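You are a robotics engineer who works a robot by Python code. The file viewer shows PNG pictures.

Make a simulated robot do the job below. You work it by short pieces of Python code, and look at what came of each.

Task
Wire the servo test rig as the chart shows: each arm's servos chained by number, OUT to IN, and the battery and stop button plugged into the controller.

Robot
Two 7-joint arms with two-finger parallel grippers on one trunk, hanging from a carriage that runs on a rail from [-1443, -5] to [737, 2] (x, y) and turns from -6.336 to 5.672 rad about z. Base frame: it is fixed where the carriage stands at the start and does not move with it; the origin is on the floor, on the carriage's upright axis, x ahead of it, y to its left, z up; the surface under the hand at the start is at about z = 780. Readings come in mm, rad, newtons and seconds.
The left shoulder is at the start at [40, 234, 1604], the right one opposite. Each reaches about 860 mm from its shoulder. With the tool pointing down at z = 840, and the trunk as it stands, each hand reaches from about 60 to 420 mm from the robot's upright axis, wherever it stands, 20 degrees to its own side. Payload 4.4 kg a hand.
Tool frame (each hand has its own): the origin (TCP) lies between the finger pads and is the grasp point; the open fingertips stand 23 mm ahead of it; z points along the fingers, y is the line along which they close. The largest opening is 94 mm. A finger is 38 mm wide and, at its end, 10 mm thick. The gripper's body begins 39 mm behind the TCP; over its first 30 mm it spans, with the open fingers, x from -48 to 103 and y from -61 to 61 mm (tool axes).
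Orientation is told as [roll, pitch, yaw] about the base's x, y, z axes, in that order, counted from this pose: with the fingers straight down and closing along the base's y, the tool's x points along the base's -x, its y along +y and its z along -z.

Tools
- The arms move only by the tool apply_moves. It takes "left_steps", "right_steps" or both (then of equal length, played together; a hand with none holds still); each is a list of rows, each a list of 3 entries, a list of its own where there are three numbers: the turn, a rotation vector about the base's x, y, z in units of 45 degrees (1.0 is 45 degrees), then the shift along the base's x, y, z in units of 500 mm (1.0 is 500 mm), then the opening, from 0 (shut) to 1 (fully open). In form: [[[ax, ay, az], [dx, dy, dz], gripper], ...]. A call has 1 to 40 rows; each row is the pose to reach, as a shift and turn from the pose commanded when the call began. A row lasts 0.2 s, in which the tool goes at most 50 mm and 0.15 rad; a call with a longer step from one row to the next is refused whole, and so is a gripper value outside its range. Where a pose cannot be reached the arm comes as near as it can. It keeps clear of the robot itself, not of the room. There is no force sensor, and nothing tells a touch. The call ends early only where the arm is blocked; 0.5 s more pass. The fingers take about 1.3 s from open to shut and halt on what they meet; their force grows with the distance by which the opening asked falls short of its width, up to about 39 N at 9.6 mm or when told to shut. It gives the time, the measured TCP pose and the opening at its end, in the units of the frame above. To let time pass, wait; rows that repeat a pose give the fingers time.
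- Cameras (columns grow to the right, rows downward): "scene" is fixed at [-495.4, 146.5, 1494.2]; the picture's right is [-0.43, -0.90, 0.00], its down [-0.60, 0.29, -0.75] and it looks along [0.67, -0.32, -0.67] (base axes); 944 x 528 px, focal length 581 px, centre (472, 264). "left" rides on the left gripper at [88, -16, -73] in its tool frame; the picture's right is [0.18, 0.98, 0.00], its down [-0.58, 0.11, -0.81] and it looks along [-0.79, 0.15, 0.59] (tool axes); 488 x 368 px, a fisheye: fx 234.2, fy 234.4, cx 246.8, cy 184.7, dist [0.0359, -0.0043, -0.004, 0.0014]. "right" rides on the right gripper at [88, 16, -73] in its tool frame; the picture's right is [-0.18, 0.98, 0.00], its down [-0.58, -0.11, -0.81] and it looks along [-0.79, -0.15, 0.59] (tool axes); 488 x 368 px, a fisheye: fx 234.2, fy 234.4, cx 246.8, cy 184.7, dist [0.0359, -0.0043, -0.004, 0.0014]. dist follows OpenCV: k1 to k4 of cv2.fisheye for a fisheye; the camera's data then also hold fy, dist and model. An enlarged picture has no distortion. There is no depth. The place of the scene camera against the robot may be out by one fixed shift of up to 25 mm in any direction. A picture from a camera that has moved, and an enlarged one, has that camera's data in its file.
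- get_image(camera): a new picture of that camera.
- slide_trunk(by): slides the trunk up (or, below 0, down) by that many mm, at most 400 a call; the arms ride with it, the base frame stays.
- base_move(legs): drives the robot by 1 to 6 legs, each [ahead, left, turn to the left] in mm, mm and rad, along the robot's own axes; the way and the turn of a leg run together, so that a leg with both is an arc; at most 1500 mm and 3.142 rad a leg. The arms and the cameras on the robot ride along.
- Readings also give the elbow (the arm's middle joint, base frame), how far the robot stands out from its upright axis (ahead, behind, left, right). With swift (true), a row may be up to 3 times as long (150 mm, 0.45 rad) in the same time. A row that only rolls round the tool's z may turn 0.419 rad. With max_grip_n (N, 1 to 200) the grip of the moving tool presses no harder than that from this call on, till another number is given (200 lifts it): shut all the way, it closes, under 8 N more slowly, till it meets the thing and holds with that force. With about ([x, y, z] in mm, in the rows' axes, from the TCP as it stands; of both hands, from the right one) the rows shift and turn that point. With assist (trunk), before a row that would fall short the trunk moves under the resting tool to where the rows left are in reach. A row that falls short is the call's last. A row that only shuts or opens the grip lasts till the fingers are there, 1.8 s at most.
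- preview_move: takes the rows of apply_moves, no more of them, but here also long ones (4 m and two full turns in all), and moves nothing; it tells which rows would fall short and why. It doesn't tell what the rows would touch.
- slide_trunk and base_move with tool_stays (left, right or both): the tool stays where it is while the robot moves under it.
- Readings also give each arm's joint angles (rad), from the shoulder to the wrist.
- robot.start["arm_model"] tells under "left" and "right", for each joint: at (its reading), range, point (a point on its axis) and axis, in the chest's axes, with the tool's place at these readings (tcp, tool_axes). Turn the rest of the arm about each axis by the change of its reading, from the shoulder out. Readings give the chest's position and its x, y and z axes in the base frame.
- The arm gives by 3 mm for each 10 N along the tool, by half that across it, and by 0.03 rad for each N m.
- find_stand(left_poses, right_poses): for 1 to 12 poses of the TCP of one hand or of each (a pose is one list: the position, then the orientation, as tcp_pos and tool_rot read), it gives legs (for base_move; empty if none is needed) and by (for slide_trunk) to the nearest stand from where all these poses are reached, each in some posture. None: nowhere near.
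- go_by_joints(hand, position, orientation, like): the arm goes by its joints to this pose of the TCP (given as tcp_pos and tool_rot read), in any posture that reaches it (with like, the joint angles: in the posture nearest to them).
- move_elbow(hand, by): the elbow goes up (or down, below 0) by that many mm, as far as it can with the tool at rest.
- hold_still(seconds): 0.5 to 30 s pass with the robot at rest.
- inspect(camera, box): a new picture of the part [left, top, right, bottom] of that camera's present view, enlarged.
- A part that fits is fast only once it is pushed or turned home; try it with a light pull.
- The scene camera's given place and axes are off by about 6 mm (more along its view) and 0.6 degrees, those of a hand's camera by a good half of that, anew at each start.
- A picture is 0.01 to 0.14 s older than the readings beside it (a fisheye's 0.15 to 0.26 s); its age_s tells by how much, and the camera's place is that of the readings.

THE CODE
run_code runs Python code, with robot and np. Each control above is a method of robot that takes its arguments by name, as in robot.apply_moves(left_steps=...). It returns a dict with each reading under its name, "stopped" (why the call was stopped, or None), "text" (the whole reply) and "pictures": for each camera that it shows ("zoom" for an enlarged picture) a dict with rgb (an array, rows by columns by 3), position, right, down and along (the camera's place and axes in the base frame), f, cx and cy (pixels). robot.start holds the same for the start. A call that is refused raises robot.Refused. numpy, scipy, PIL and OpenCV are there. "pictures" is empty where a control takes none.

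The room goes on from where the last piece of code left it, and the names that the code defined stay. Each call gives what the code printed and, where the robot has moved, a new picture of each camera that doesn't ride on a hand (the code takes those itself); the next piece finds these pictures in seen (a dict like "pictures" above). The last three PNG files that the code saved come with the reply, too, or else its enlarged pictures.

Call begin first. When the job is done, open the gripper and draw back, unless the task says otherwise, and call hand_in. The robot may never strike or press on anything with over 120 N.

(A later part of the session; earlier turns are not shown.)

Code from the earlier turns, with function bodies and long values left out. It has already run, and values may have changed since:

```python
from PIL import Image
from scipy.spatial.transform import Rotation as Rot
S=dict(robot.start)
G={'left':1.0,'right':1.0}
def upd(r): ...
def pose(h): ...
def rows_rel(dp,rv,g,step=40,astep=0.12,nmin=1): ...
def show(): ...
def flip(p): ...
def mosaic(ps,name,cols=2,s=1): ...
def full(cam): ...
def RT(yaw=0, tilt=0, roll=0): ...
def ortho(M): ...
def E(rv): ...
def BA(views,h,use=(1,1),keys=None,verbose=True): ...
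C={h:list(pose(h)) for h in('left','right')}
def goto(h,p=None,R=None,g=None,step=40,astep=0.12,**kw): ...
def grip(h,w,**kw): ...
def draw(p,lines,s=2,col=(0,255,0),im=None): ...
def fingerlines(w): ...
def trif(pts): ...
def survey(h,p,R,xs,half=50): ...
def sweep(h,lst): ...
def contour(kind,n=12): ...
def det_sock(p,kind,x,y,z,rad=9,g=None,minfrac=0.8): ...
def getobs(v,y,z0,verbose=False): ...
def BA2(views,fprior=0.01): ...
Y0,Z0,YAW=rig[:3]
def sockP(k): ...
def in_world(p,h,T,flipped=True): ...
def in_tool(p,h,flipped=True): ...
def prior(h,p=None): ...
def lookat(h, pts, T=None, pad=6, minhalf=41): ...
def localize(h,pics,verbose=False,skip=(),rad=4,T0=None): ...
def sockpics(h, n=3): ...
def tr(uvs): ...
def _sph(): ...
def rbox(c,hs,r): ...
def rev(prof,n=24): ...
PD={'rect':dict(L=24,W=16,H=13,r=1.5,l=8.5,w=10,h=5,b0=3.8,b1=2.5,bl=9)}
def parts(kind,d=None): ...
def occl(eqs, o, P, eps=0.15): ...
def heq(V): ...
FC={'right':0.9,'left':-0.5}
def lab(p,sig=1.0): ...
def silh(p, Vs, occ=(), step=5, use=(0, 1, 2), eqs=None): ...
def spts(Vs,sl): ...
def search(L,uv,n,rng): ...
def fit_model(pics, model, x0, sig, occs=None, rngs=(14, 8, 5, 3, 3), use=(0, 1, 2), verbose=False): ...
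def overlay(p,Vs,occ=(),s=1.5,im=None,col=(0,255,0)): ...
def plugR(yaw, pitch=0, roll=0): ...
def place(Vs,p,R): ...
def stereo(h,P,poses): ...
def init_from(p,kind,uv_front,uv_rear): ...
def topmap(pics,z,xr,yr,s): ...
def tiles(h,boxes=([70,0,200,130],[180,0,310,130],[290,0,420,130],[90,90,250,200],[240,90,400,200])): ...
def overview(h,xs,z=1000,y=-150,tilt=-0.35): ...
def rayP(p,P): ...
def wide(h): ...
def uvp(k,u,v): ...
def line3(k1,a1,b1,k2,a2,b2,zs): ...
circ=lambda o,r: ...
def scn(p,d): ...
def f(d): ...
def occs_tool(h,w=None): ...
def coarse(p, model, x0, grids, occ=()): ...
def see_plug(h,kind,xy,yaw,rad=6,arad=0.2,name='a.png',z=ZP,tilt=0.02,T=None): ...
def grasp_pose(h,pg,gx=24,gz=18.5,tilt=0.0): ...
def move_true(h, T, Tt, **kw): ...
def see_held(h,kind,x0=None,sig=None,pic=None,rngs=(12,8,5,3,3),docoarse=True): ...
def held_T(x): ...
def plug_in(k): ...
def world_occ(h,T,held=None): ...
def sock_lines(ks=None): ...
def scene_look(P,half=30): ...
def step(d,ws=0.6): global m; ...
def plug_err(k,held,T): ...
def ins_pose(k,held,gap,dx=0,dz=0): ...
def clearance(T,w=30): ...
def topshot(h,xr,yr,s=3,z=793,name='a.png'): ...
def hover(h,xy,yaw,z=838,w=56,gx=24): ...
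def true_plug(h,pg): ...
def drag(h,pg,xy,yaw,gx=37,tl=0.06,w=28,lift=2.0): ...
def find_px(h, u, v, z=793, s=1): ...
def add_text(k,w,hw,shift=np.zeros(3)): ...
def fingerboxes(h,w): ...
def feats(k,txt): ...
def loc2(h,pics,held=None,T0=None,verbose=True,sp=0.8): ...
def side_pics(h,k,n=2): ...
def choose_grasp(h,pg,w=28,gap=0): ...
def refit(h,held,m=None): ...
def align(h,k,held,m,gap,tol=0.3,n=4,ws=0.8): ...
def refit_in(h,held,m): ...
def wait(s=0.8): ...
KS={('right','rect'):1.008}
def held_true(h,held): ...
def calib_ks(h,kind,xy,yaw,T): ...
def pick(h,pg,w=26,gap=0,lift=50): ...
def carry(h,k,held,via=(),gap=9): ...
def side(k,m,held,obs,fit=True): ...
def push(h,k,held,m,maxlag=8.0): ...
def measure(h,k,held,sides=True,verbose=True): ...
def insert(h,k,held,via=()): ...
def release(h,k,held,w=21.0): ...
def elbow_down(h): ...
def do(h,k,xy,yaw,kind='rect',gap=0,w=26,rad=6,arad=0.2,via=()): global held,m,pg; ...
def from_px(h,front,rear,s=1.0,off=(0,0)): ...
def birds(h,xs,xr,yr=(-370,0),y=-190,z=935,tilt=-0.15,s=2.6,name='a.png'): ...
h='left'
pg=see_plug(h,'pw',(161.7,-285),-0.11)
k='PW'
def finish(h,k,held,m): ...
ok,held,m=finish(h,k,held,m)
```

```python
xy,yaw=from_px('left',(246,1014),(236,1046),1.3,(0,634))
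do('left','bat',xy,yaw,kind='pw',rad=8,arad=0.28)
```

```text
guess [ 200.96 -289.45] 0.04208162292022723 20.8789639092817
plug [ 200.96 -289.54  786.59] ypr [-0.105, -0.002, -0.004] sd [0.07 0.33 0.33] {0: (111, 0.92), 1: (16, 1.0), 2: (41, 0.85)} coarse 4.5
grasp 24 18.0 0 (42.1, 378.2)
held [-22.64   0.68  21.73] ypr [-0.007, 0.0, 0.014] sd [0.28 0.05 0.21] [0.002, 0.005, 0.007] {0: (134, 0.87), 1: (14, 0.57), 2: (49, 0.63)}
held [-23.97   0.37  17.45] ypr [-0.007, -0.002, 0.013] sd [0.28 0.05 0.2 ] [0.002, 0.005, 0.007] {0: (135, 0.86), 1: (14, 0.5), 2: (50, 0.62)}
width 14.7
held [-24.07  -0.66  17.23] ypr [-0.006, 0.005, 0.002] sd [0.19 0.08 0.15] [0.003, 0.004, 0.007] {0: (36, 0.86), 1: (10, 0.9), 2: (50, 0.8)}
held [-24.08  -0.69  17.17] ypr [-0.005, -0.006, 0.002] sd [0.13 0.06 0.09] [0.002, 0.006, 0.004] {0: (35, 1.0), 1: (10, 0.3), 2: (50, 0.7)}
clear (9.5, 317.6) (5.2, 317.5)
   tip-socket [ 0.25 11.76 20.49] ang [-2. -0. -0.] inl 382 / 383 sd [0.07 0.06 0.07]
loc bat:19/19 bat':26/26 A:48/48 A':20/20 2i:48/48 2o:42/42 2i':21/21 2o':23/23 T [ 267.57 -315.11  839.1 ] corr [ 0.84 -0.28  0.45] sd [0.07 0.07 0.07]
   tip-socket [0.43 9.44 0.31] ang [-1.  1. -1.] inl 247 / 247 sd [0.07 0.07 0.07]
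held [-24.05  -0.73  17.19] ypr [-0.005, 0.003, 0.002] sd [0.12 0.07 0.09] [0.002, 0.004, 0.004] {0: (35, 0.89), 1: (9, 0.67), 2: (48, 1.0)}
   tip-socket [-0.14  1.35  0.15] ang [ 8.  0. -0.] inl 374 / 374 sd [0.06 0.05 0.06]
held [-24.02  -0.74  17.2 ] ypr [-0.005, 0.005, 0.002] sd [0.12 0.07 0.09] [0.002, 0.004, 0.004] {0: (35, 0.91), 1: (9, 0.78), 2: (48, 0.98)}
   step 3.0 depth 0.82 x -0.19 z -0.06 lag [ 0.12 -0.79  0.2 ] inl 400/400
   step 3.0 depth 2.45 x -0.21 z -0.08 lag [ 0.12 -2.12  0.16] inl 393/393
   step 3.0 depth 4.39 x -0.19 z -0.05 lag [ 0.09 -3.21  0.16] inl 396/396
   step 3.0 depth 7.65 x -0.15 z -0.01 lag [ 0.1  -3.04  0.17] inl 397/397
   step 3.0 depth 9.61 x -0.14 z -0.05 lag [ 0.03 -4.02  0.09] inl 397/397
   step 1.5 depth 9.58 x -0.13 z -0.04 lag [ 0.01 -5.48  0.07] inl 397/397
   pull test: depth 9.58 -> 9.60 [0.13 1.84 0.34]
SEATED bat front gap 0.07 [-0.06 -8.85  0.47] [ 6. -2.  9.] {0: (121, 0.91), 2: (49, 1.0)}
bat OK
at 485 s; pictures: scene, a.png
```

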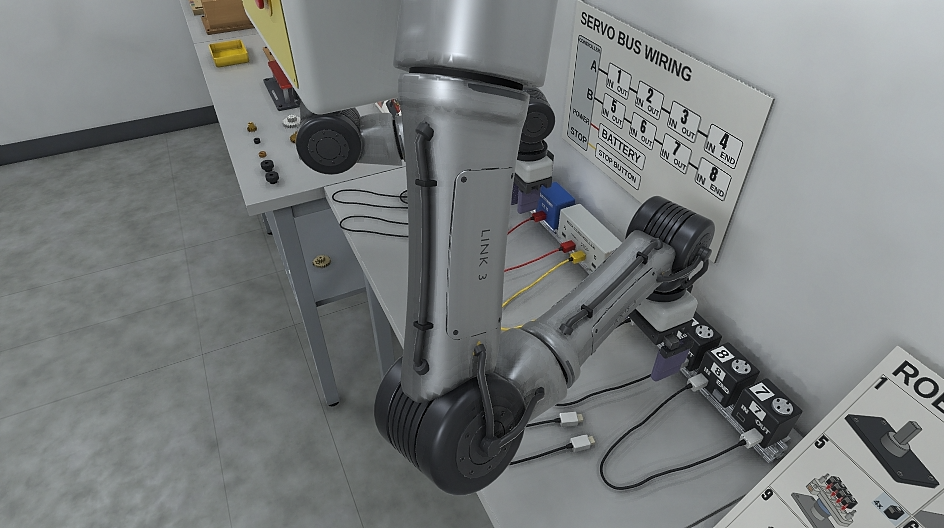

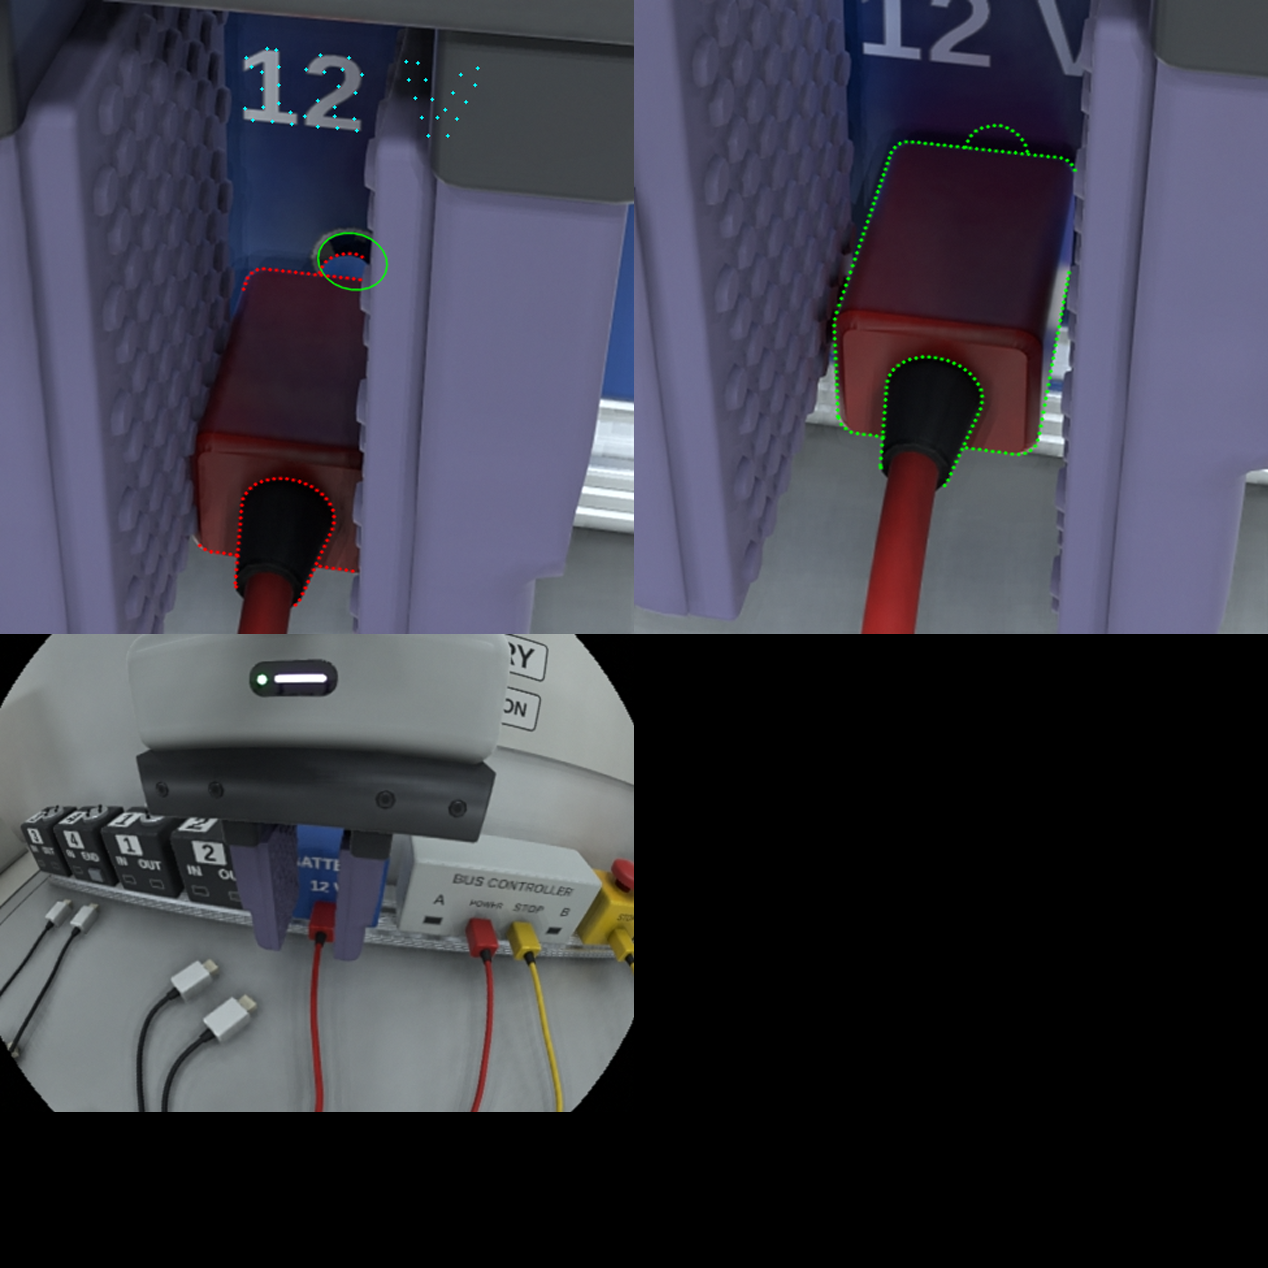

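```python
def grab(h,xy,yaw,kind='rect',gap=0,w=26,rad=6,arad=0.2,lift=50):
    global pg
    hover(h,xy,yaw); pg=see_plug(h,kind,xy,yaw,rad=rad,arad=arad)
    if pg['q'][0][1]<0.7 or abs(pg['p'][2]-788)>3:
        mosaic([pg['im'],flip(full(h))],'a.png',2,1.4); raise RuntimeError('poor plug fit')
    return pick(h,pg,w=w,gap=gap,lift=lift)
goto('left',[230,-250,900],RT(0,0))
HR=grab('right',(-9.5,-273),0.30,gap=2.0,w=24)
goto('right',[-125,-235,860],RT(-0.1),step=15,astep=0.06); wait(0.5)
goto('left',[60,-215,900],RT(0.1),g=56/94); wait(0.5)
mosaic(HR['ims']+[flip(full('right')),flip(full('left'))],'a.png',2,1.4); show()
```

```text
plug [  -9.53 -271.29  788.97] ypr [0.305, 0.008, -0.004] sd [0.06 0.27 0.29] {0: (123, 0.93), 1: (25, 1.0), 2: (44, 0.82)} coarse 4.7
grasp 24 20.0 0 (56.7, 249.0)
held [-22.36   2.51  23.04] ypr [0.003, 0.01, -0.011] sd [0.23 0.03 0.19] [0.002, 0.004, 0.005] {0: (142, 0.92), 1: (26, 0.96), 2: (51, 0.82)}
held [-23.82   1.09  20.39] ypr [0.002, 0.012, -0.016] sd [0.24 0.04 0.19] [0.002, 0.004, 0.005] {0: (143, 0.92), 1: (25, 0.96), 2: (51, 0.76)}
width 15.0
held [-23.8    1.09  20.43] ypr [-0.004, 0.013, -0.001] sd [0.17 0.07 0.14] [0.002, 0.004, 0.006] {0: (74, 0.72), 1: (16, 1.0), 2: (51, 0.75)}
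t 500.5
left_tcp_pos [59.6, -213.4, 902.5]
left_tool_rot [0.0, 0.003, -1.474]
left_grip_width 55.7
left_joint angles [-0.209, -0.171, -0.834, 1.754, -0.271, -1.731, 0.841]
left_elbow [287.7, 18.3, 1041.9]
right_tcp_pos [-124.5, -235.1, 859.8]
right_tool_rot [0.001, -0.002, -1.679]
right_grip_width 15.0
right_joint angles [-0.443, 0.326, -0.154, 2.019, 0.223, -1.52, 0.403]
right_elbow [-212.2, 76.2, 1066.7]
robot x, y, heading [143.7, 0.1, -1.545]
stands out [278.0, 155.0, 301.0, 418.0]
chest position [139.8, 0.2, 1403.8]
trunk travel left (down, up) [-541.0, 229.0]
at 500 s; pictures: scene, a.png
```

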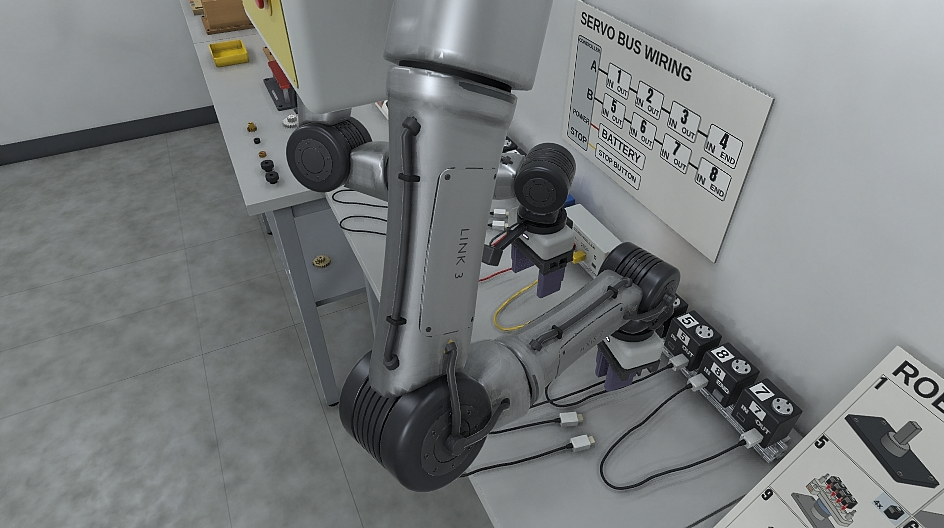

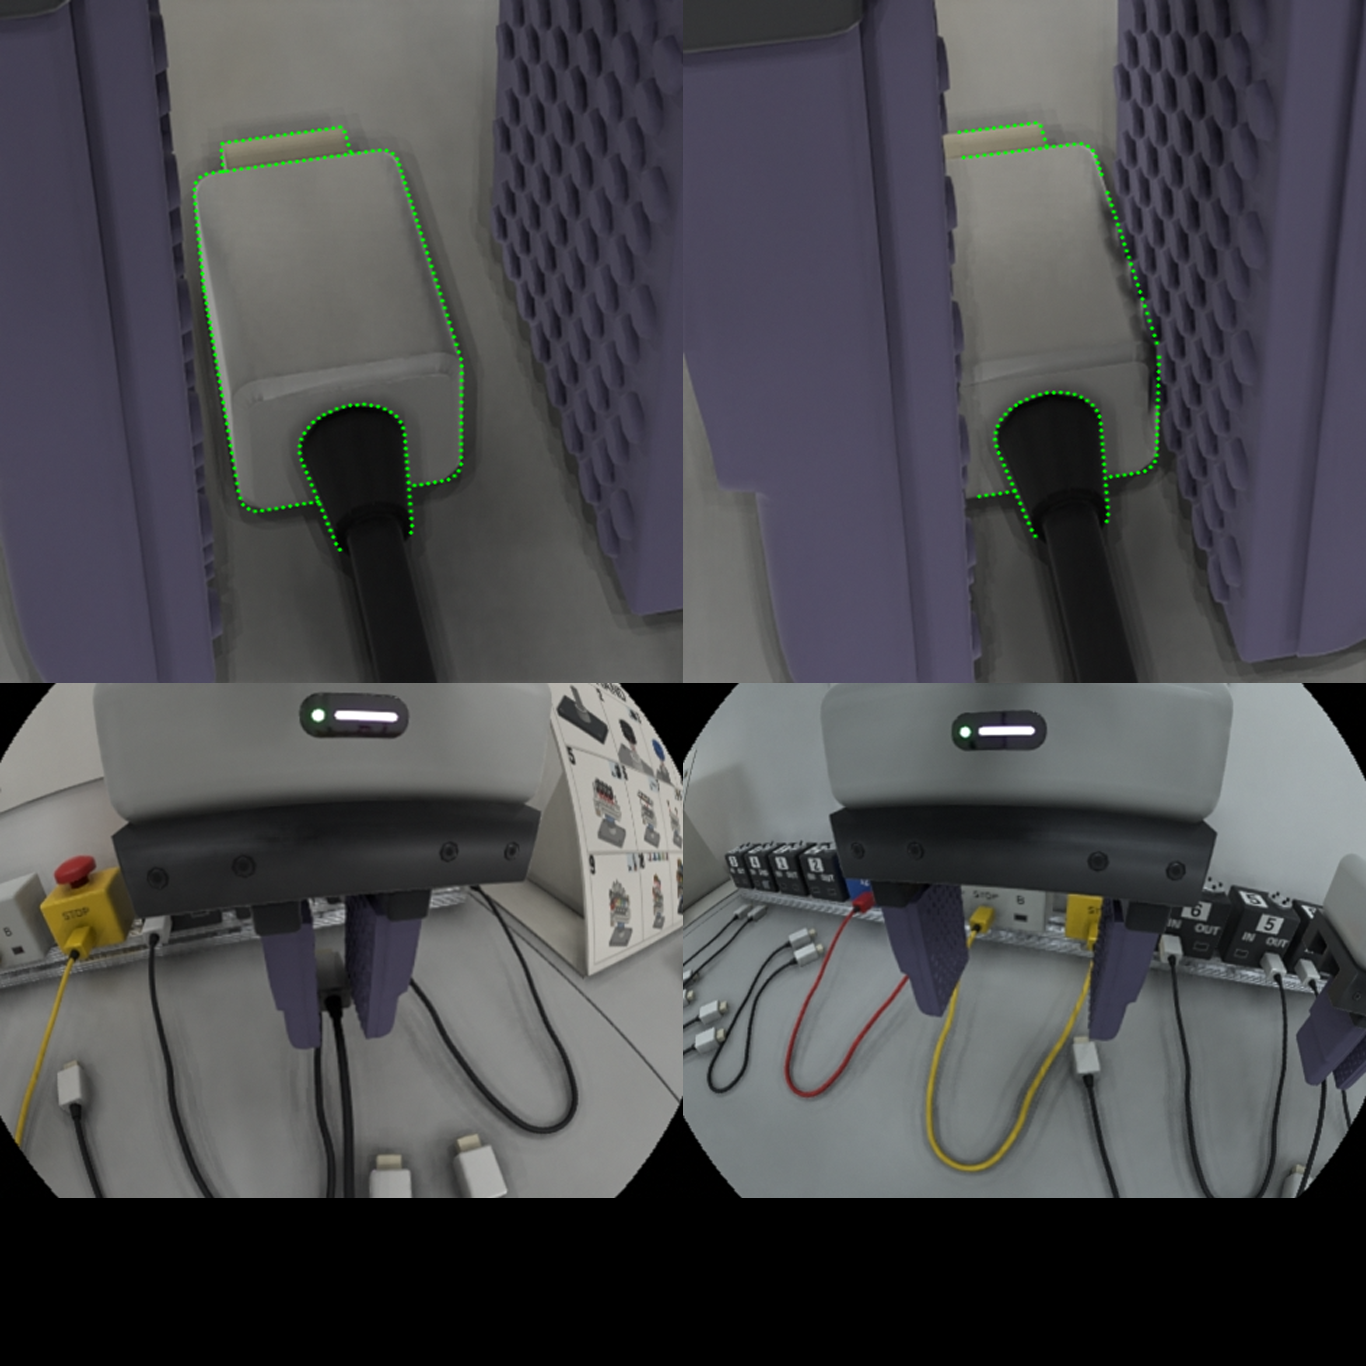

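```python
xy,yaw=from_px('left',(1085,1048),(1087,1070),1.4,(683,683))
goto('right',[-135,-235,860],step=10)
HL=grab('left',xy,min(yaw,0.45),gap=1.5,w=24,rad=8,arad=0.3)
def both(pl,Rl,pr,Rr,step=20,astep=0.08):
    D={}
    for h,p,R in(('left',pl,Rl),('right',pr,Rr)): D[h]=(np.array(p,float)-C[h][0],Rot.from_matrix(R@C[h][1].T).as_rotvec())
    n=max(len(rows_rel(*D[h],0,step,astep)) for h in D)
    r=upd(robot.apply_moves(**{h+'_steps':rows_rel(*D[h],G[h],1e9,1e9,n) for h in D}))
    for h in D:
        C[h]=[C[h][0]+D[h][0],E(D[h][1])@C[h][1]]; e=pose(h)[0]-C[h][0]
        if np.linalg.norm(e)>5: print('!! off',h,e,r['text'][:200])
both([101,-300,862],RT(0),[-101,-300,862],RT(0))
mosaic(HL['ims']+[flip(full('right')),flip(full('left'))],'a.png',2,1.4)
```

```text
guess [  26.09 -256.09] 0.22074854334462773 17.59346990120091
plug [  26.7  -260.35  787.27] ypr [0.321, 0.016, 0.003] sd [0.12 0.27 0.28] {0: (109, 0.94), 1: (22, 1.0), 2: (39, 1.0)} coarse 4.7
grasp 24 19.5 0 (67.8, 285.0)
held [-23.23  -0.9   23.39] ypr [0.001, 0.019, 0.012] sd [0.26 0.04 0.21] [0.002, 0.005, 0.006] {0: (134, 0.9), 1: (23, 1.0), 2: (48, 0.81)}
held [-23.75  -0.31  19.7 ] ypr [0.002, 0.019, 0.015] sd [0.26 0.04 0.2 ] [0.002, 0.004, 0.006] {0: (135, 0.91), 1: (24, 0.96), 2: (49, 0.78)}
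width 14.7
held [-23.85  -0.71  19.61] ypr [0.001, 0.016, 0.001] sd [0.18 0.08 0.14] [0.003, 0.005, 0.007] {0: (36, 0.92), 1: (15, 0.67), 2: (49, 0.88)}
at 513 s; pictures: scene, a.png
```

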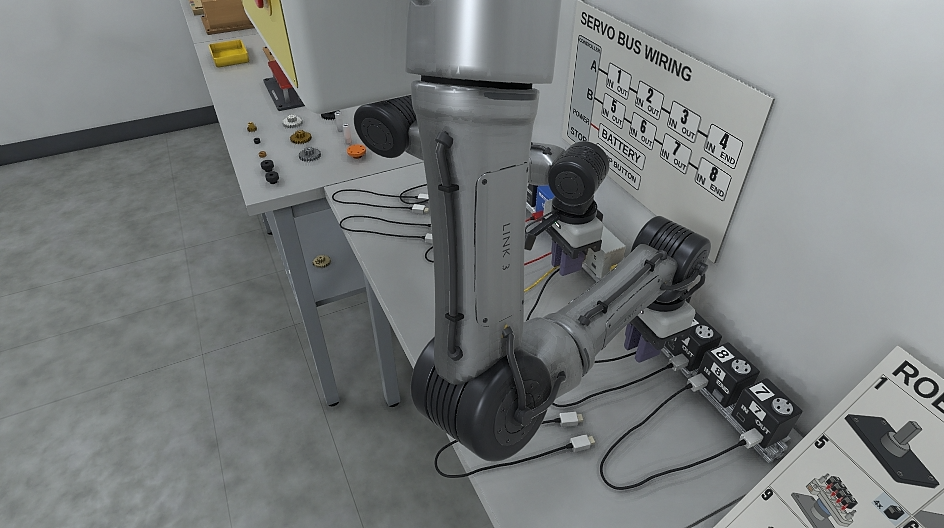

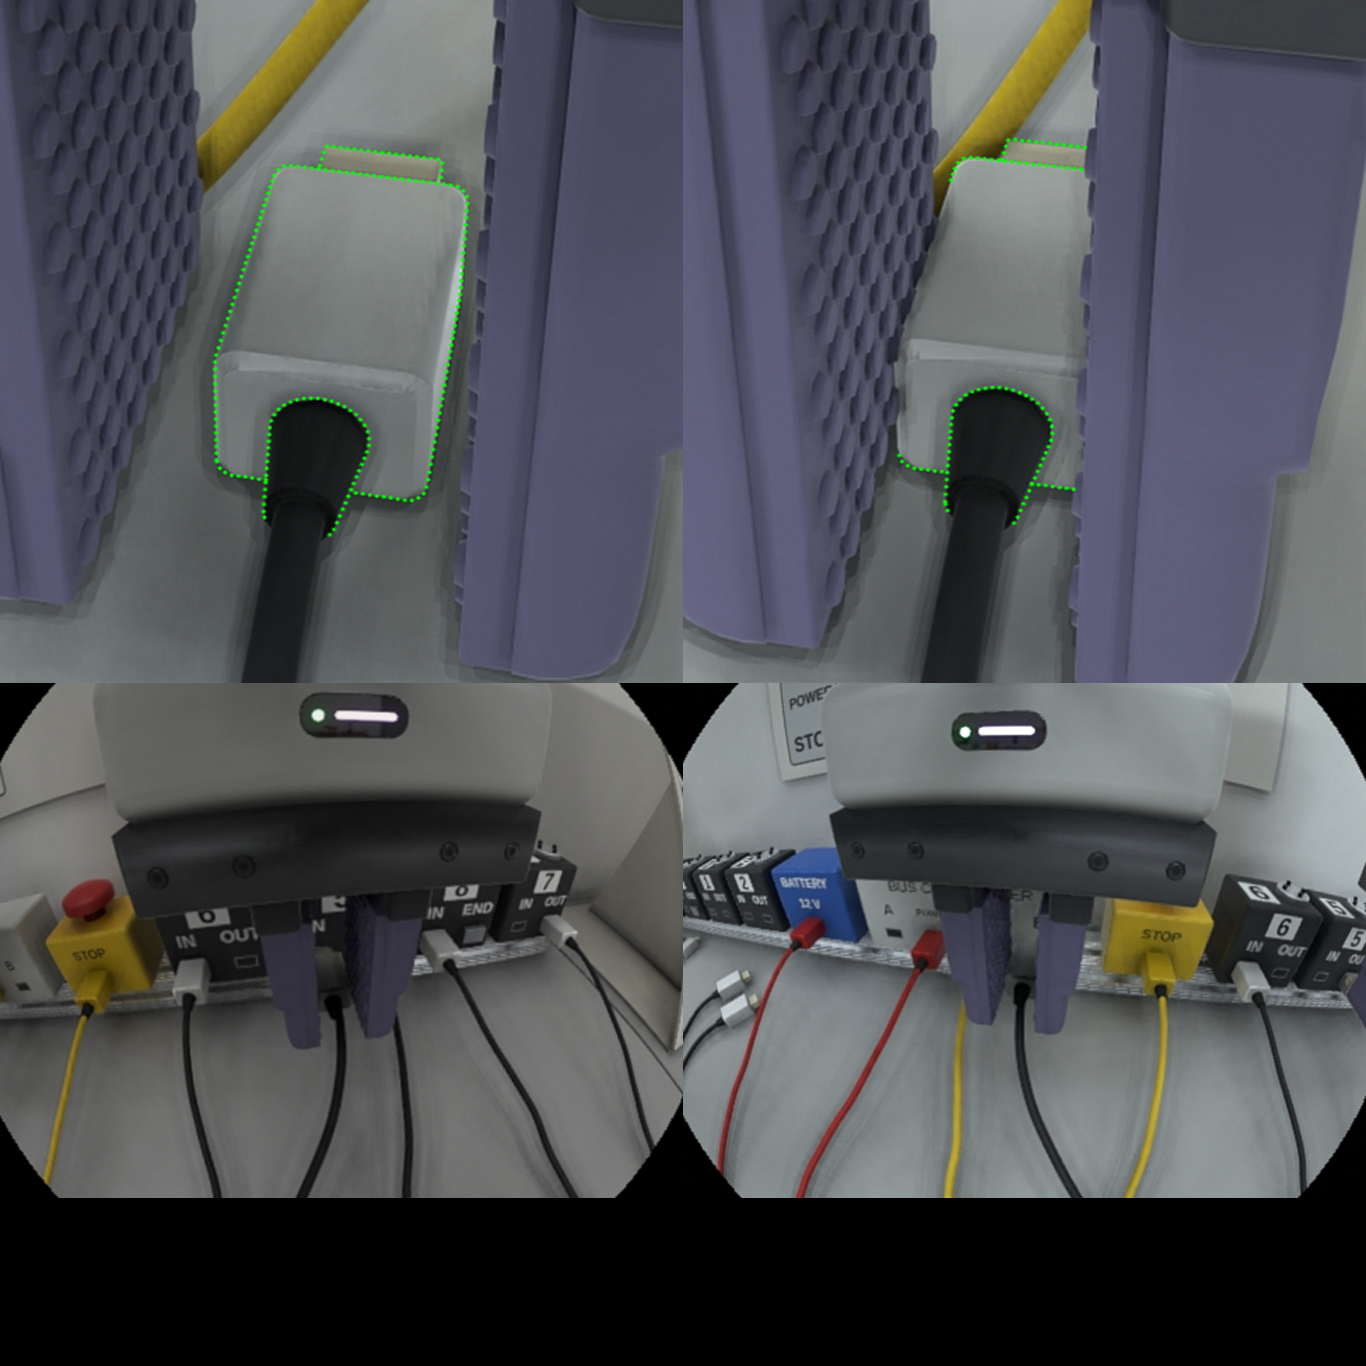

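```python
KS[('left','rect')]=1.004
def plug_err(k,held,T):
    p,R=held_true(held['h'],held); l=PD[held['kind']]['l']; Rw=T[1]@R; tip=T[0]+T[1]@p+Rw[:,0]*l
    return tip-sockP(k),Rot.from_matrix(Rw@plugR(YAW).T).as_rotvec()
def ins_pose(k,held,gap,dx=0,dz=0):
    p,R=held_true(held['h'],held); Rp=plugR(YAW); Rt=Rp@R.T; l=PD[held['kind']]['l']
    return sockP(k)-Rp[:,0]*(l+gap)+np.array([dx,0,dz])-Rt@p,Rt
_see_held=see_held
def see_held(h,*a,**k):
    r=_see_held(h,*a,**k); r['h']=h; return r
HL['h']='left'; HR['h']='right'
ok,HL,m=insert('left','B',HL); print(ok)
```

```text
held [-23.88  -0.7   19.59] ypr [0.002, 0.012, 0.001] sd [0.12 0.07 0.09] [0.002, 0.004, 0.004] {0: (37, 0.81), 1: (15, 0.33), 2: (49, 0.96)}
clear (12.3, 381.6) (5.3, 381.6)
   tip-socket [-0.61 12.94 21.64] ang [ 1.  2. -3.] inl 359 / 359 sd [0.08 0.05 0.07]
loc B:20/20 B':16/16 stop':75/75 A:48/48 A':30/30 PW':77/77 T [ 102.61 -318.34  839.63] corr [0.09 0.35 0.49] sd [0.06 0.05 0.06]
   tip-socket [ 0.89  8.33 -1.16] ang [ 2.  1. -3.] inl 266 / 266 sd [0.06 0.05 0.06]
held [-23.88  -0.7   19.6 ] ypr [0.002, 0.013, 0.001] sd [0.12 0.07 0.1 ] [0.002, 0.004, 0.004] {0: (35, 0.89), 1: (13, 0.38), 2: (45, 0.98)}
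   tip-socket [0.19 1.46 0.8 ] ang [ 2.  1. -3.] inl 343 / 343 sd [0.06 0.05 0.05]
   tip-socket [0.15 1.37 0.77] ang [-0.  2. -4.] inl 334 / 334 sd [0.06 0.05 0.05]
   tip-socket [0.16 1.37 0.77] ang [-0.  2. -4.] inl 334 / 334 sd [0.06 0.05 0.05]
   tip-socket [0.15 1.34 0.61] ang [-2.  2. -3.] inl 342 / 342 sd [0.06 0.05 0.05]
   tip-socket [0.04 1.35 0.59] ang [-4. -0. -1.] inl 345 / 345 sd [0.06 0.05 0.05]
held [-23.89  -0.7   19.6 ] ypr [0.002, 0.013, 0.001] sd [0.12 0.07 0.1 ] [0.002, 0.004, 0.004] {0: (35, 0.89), 1: (13, 0.46), 2: (45, 0.98)}
   step 3.0 depth -0.01 x -0.37 z 0.73 lag [ 0.28 -1.7  -0.16] inl 343/343
   step 3.0 depth 1.83 x -0.43 z 0.79 lag [ 0.37 -2.9  -0.22] inl 352/352
   step 3.0 depth 3.65 x -0.96 z 0.04 lag [ 0.97 -3.91  0.35] inl 182/358
   step 1.5 depth 5.24 x -0.46 z 0.77 lag [ 0.37 -3.9  -0.34] inl 354/354
   step 1.5 depth 6.73 x -0.45 z 0.73 lag [ 0.4  -3.92 -0.28] inl 357/357
   step 1.5 depth 6.77 x -0.45 z 0.69 lag [ 0.38 -5.39 -0.26] inl 318/358
   pull test: depth 6.77 -> 6.72 [ 0.44  1.78 -0.04]
SEATED B front gap -0.61 [-0.52 -7.8  -0.02] [10. -5.  5.] {0: (137, 0.52), 2: (49, 0.27)}
True
at 537 s; pictures: scene, a.png
```

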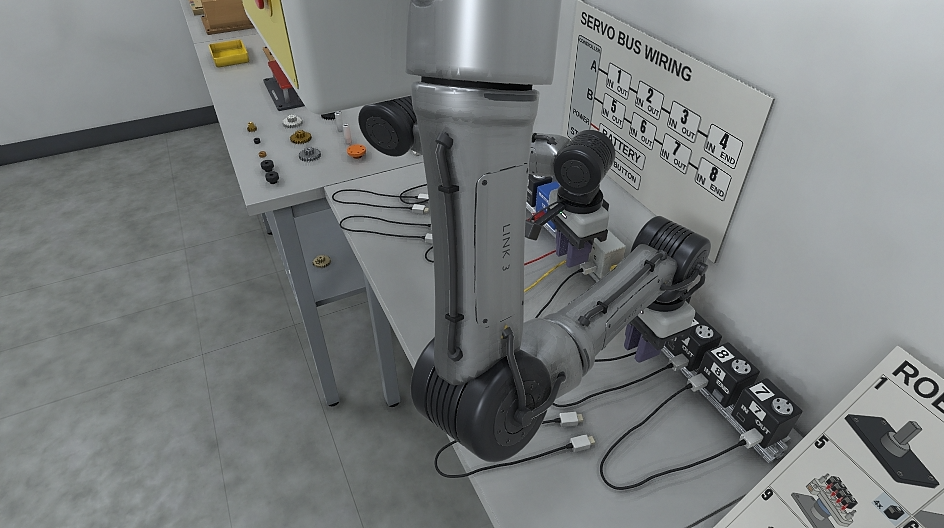

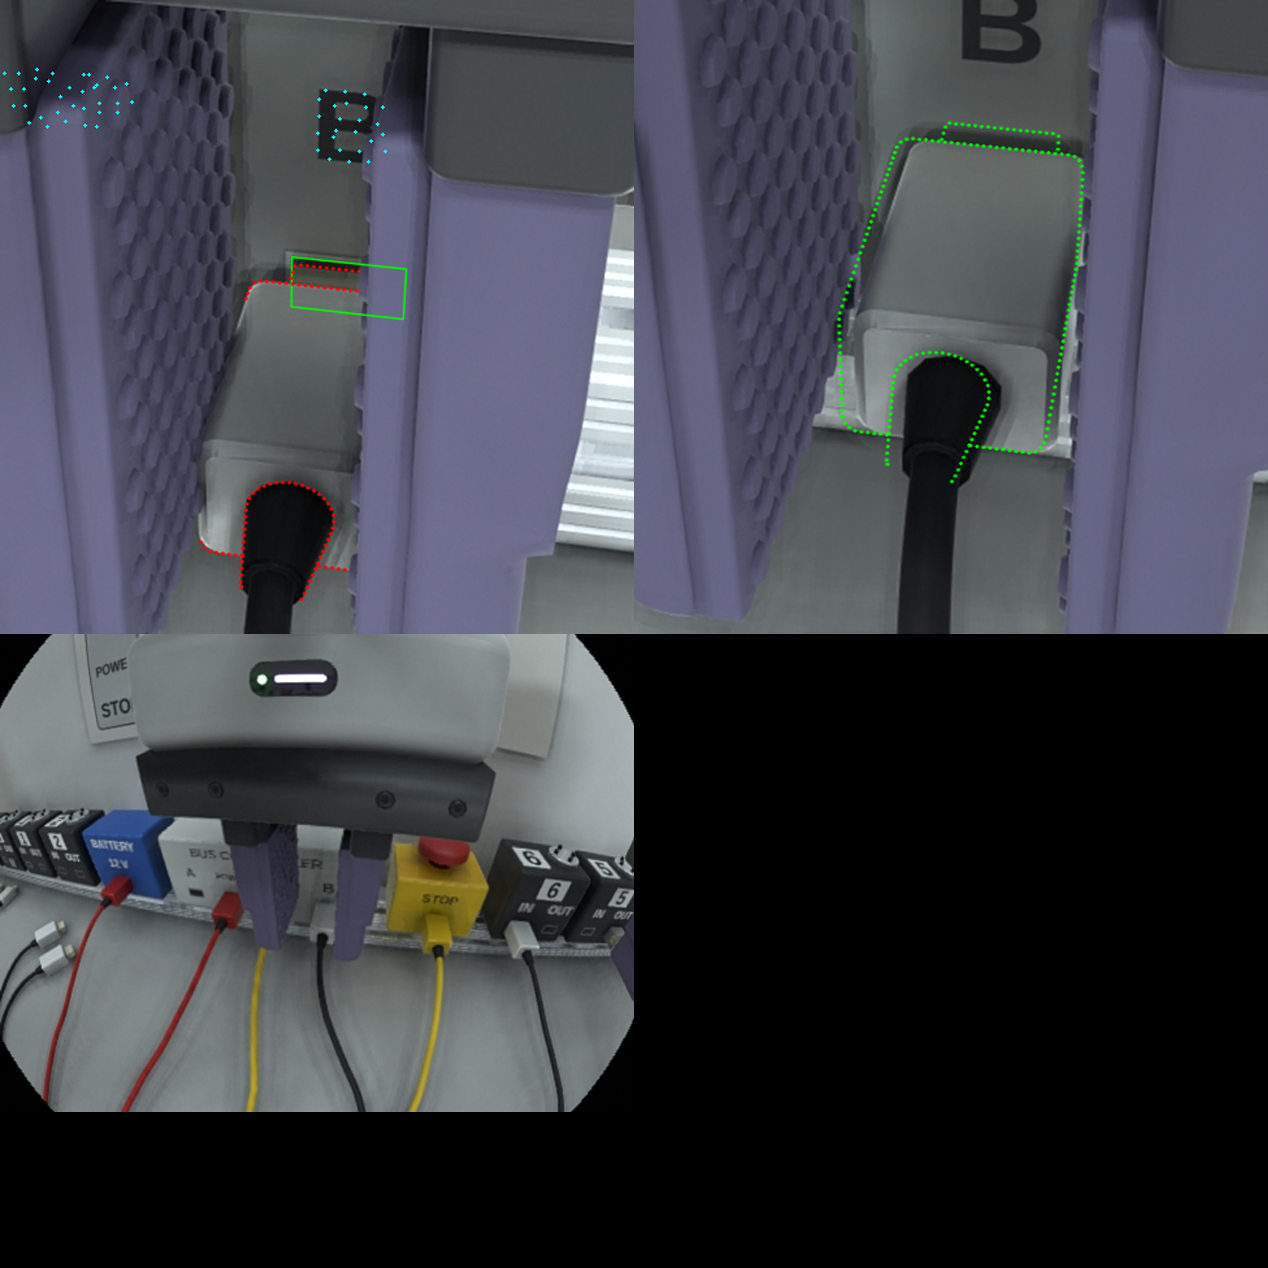

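```python
KS[('left','rect')]=1.010
def finish(h,k,held,m):
    m=align(h,k,held,m,3.0,tol=0.42,n=5); held=refit(h,held,m); m['e'],m['a']=plug_err(k,held,m['T']); ims=m['ims'][:1]
    n=np.sum(list(m['info'].values()) or [(0,0)],0)
    if max(abs(m['e'][0]),abs(m['e'][2]))>0.8 or n[0]<25 or n[0]<0.7*n[1]:
        print('not aligned',m['e'],n); mosaic(m['ims']+[flip(full(h))],'a.png',2,1.4); return False,held,m
    ok,held,m=push(h,k,held,m)
    if ok: ims.append(release(h,k,held))
    else: ims.append(m['ims'][0])
    mosaic(ims+[flip(full(h))],'a.png',3,1.1); return ok,held,m
def insert(h,k,held,via=()):
    held,m=carry(h,k,held,via); return finish(h,k,held,m)
goto('left',[160,-260,900],RT(0))
HR,m=carry('right','5i',HR); mosaic(m['ims']+[flip(full('right'))],'b.png',2,1.3)
ok,HR,m=finish('right','5i',HR,m); print(ok)
```

```text
held [-23.79   1.07  20.43] ypr [-0.005, 0.012, -0.001] sd [0.11 0.05 0.09] [0.002, 0.003, 0.004] {0: (71, 0.65), 1: (16, 1.0), 2: (51, 0.84)}
clear (13.5, 177.7) (5.5, 177.7)
   tip-socket [-0.91 11.67 18.92] ang [ 2. -3. -3.] inl 442 / 442 sd [0.06 0.05 0.07]
loc 5i:18/18 5i':24/24 6o:48/48 6i':57/57 6o':63/63 8i':51/51 8e':90/90 T [-101.16 -317.79  842.73] corr [ 0.46 -1.05 -0.83] sd [0.06 0.05 0.07]
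   tip-socket [0.87 8.94 0.74] ang [ 2. -4. -3.] inl 351 / 351 sd [0.06 0.05 0.07]
held [-23.83   1.05  20.39] ypr [-0.005, 0.008, -0.001] sd [0.12 0.06 0.1 ] [0.002, 0.004, 0.004] {0: (59, 0.75), 1: (14, 0.29), 2: (46, 0.98)}
   tip-socket [ 0.04  3.59 -0.34] ang [-2. -3. -3.] inl 431 / 432 sd [0.05 0.04 0.06]
held [-23.83   1.06  20.41] ypr [-0.005, 0.01, -0.002] sd [0.11 0.06 0.1 ] [0.002, 0.004, 0.004] {0: (61, 0.79), 1: (14, 0.79), 2: (46, 0.98)}
   step 3.0 depth -0.23 x 0.21 z 0.23 lag [-0.21  0.31 -0.58] inl 422/427
   step 3.0 depth 0.87 x 0.07 z 0.22 lag [-0.02 -1.61 -0.57] inl 429/429
   step 3.0 depth 2.27 x -0.03 z 0.22 lag [ 0.07 -3.16 -0.66] inl 425/425
   step 3.0 depth 3.24 x -0.03 z 0.25 lag [ 0.16 -5.13 -0.78] inl 425/425
   step 1.5 depth 6.01 x -0.05 z 0.31 lag [ 0.24 -3.94 -0.75] inl 437/437
   step 1.5 depth 7.23 x -0.05 z 0.21 lag [ 0.17 -4.13 -0.76] inl 433/433
   step 1.5 depth 7.28 x -0.05 z 0.17 lag [ 0.16 -5.55 -0.79] inl 432/432
   pull test: depth 7.28 -> 7.24 [ 0.16  1.73 -0.52]
SEATED 5i front gap -0.32 [-0.14 -7.51  0.11] [-7. -2. -4.] {0: (108, 0.8), 2: (51, 1.0)}
True
at 559 s; pictures: scene, b.png, a.png
```

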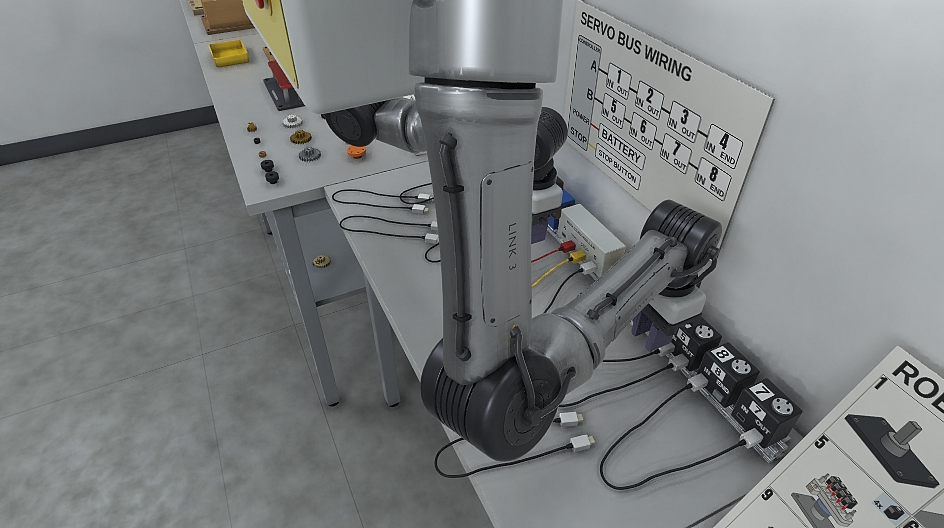

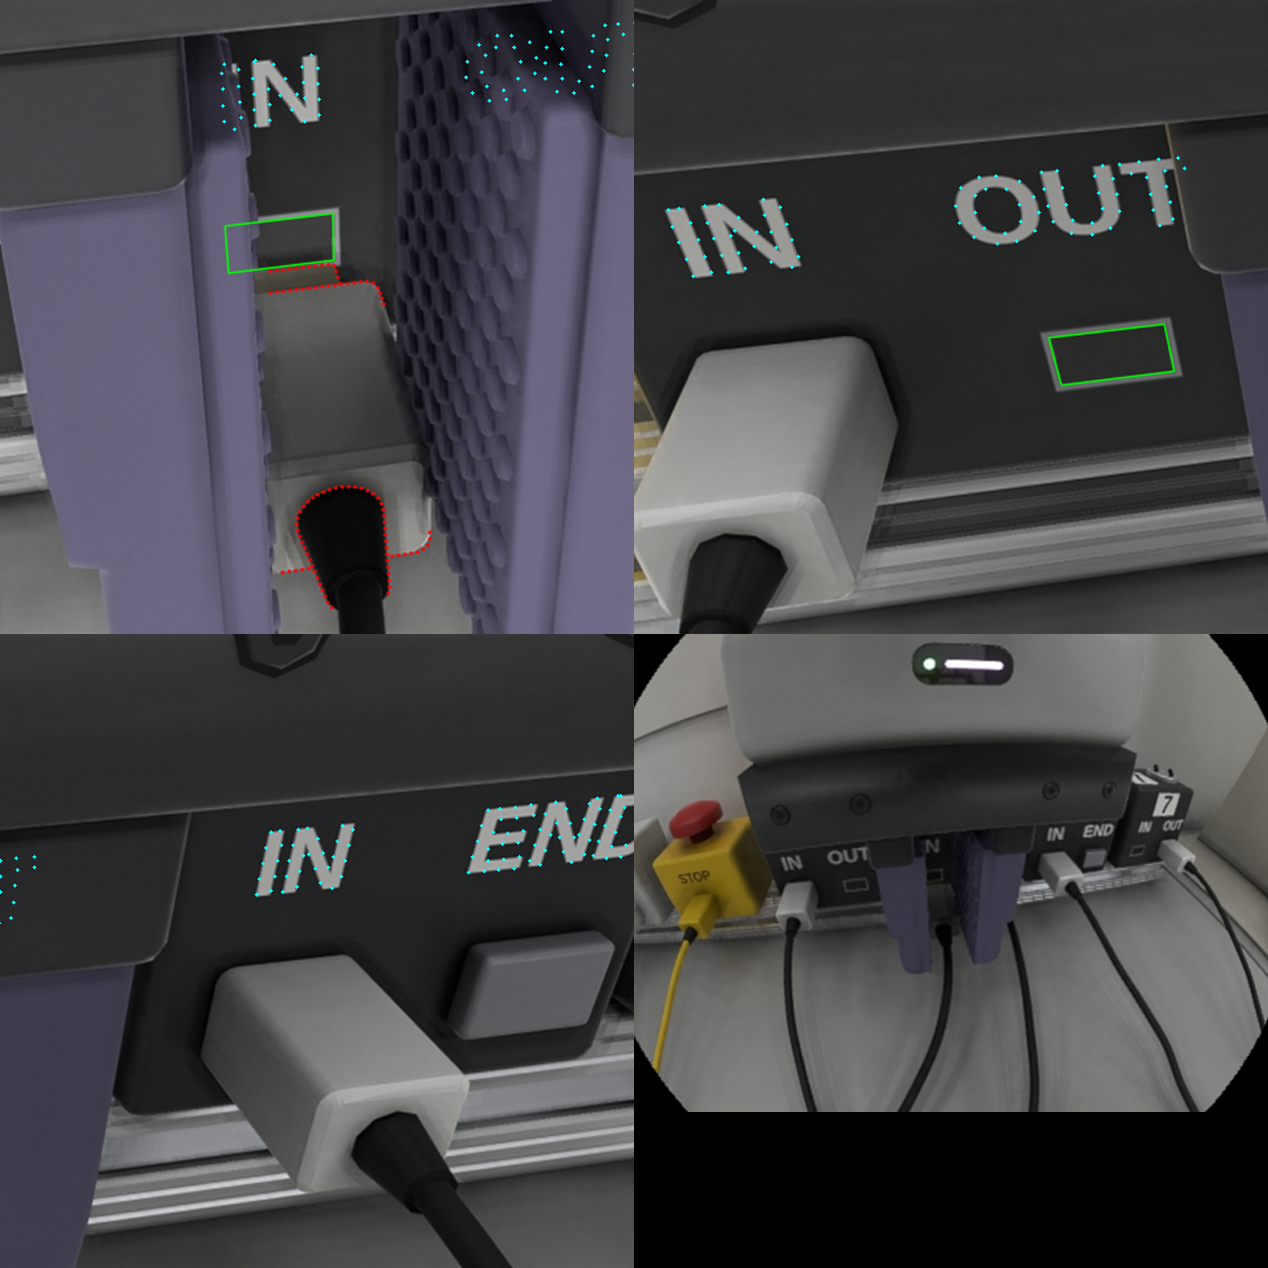

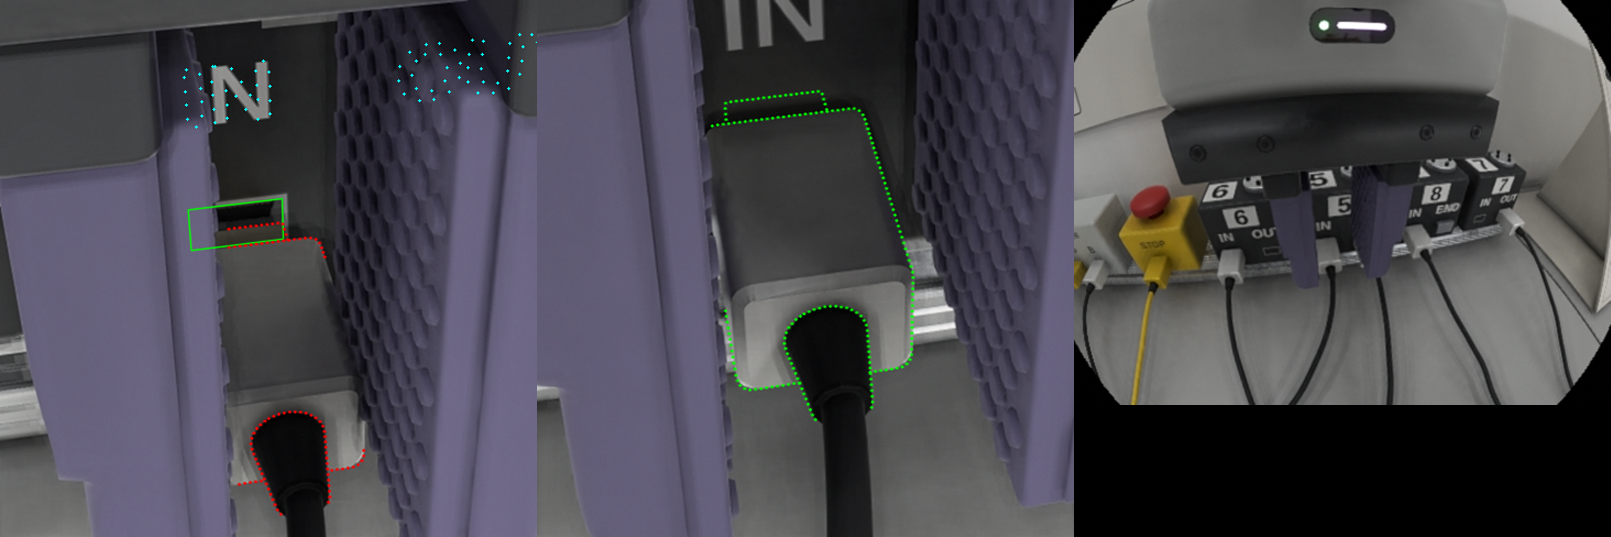

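```python
def base_to(x):
    dx=x-S['robot x, y, heading'][0]; th=S['robot x, y, heading'][2]; v=np.array([dx,dx*0.0032])
    r=upd(robot.base_move(legs=[[float(v@[np.cos(th),np.sin(th)]),float(v@[-np.sin(th),np.cos(th)]),0]])); wait(0.8)
    for h in C: C[h]=list(prior(h,flip(full(h))))
    print(S['robot x, y, heading'],r['stopped'])
both([290,-240,925],RT(0),[20,-230,925],RT(0))
base_to(-50); show()
pics=birds('right',[-160],(-300,0),(-300,-40),y=-170,s=4)
```

```text
[-53.5, -3.2, -1.55] None
t 563.8
left_tcp_pos [89.8, -241.2, 925.7]
left_tool_rot [-0.002, -0.001, -1.573]
left_grip_width 20.9
left_joint angles [-0.058, 0.513, -0.799, 2.162, 0.309, -1.73, 0.908]
left_elbow [341.9, -36.1, 1066.8]
right_tcp_pos [-176.3, -230.9, 924.3]
right_tool_rot [0.002, 0.002, -1.577]
right_grip_width 20.9
right_joint angles [-0.34, 0.152, -0.473, 2.169, -0.024, -1.799, 0.517]
right_elbow [-335.1, 52.1, 1042.9]
robot x, y, heading [-53.5, -3.2, -1.55]
stands out [298.0, 133.0, 478.0, 348.0]
chest position [-56.3, -0.2, 1403.2]
trunk travel left (down, up) [-541.0, 229.0]
[-324.1, 85.4, 1051.8]
at 566 s; pictures: scene, a.png
```

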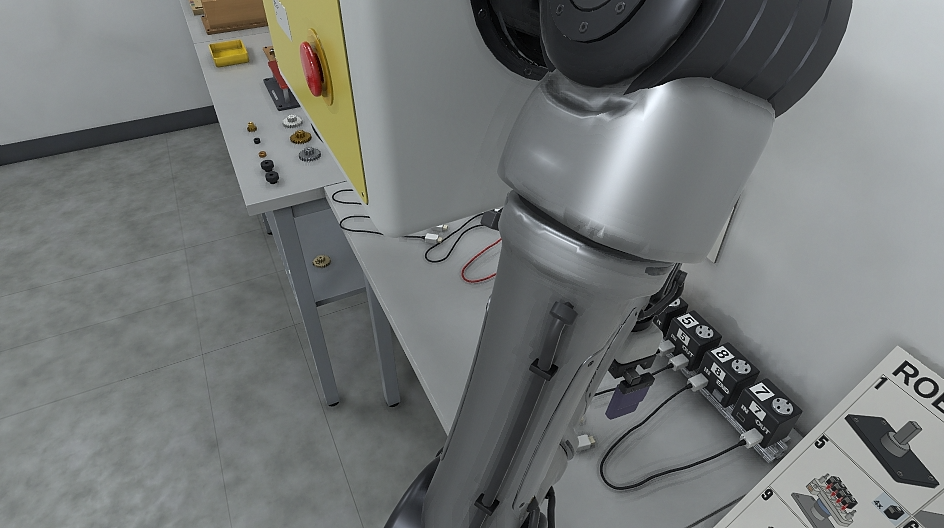

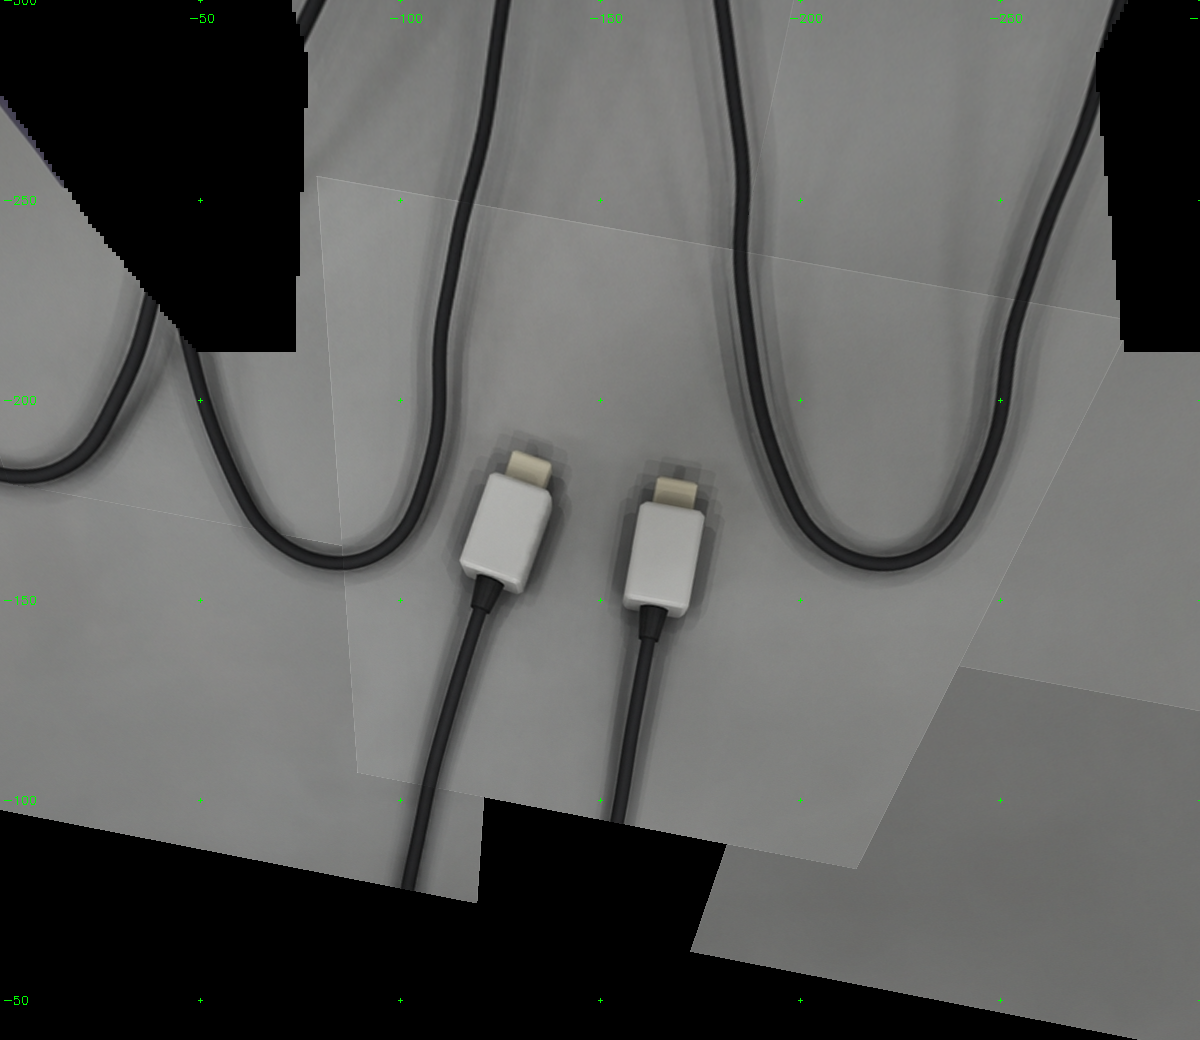

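```python
goto('right',[-265,-160,900],RT(0),g=56/94); elbow_down('left')
goto('left',[-60,-180,890],RT(-0.2),g=56/94)
HL=grab('left',(-130,-178),-0.35,gap=2.0,w=24)
goto('left',[-15,-165,860],RT(0.0),step=15,astep=0.06); wait(0.5)
goto('right',[-170,-145,885],RT(-0.1)); wait(0.5)
mosaic(HL['ims']+[flip(full('right')),flip(full('left'))],'a.png',2,1.4); show()
```

```text
elbow [295.6, 10.1, 1051.4] [-0.28  0.07 -0.2 ]
plug [-131.08 -176.2   787.78] ypr [-0.335, 0.013, 0.0] sd [0.08 0.28 0.3 ] {0: (121, 0.95), 1: (24, 1.0), 2: (44, 0.95)} coarse 4.6
grasp 24 20.0 0 (151.5, 151.0)
held [-23.82  -1.3   24.83] ypr [-0.001, 0.022, 0.008] sd [0.27 0.04 0.22] [0.002, 0.004, 0.006] {0: (132, 0.92), 1: (24, 1.0), 2: (48, 0.81)}
held [-24.36  -0.4   19.14] ypr [-0.001, 0.02, 0.008] sd [0.26 0.04 0.2 ] [0.002, 0.004, 0.006] {0: (134, 0.93), 1: (23, 1.0), 2: (49, 0.76)}
width 15.0
held [-24.43  -0.7   19.08] ypr [0.001, 0.014, 0.001] sd [0.19 0.07 0.14] [0.003, 0.004, 0.007] {0: (36, 0.92), 1: (15, 0.87), 2: (49, 0.76)}
t 582.9
left_tcp_pos [-13.3, -164.2, 861.1]
left_tool_rot [-0.002, 0.001, -1.569]
left_grip_width 14.7
left_joint angles [-0.278, 0.218, -0.864, 1.955, -0.072, -1.609, 0.859]
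left_elbow [233.8, 47.6, 1039.8]
right_tcp_pos [-170.5, -144.3, 886.2]
right_tool_rot [-0.003, 0.003, -1.666]
right_grip_width 56.0
right_joint angles [-0.585, 0.143, -0.496, 2.157, -0.157, -1.578, 0.607]
right_elbow [-334.4, 136.6, 1075.6]
robot x, y, heading [-53.5, -3.2, -1.55]
stands out [273.0, 222.0, 364.0, 345.0]
chest position [-56.3, -0.2, 1402.8]
trunk travel left (down, up) [-541.0, 229.0]
at 583 s; pictures: scene, a.png
```

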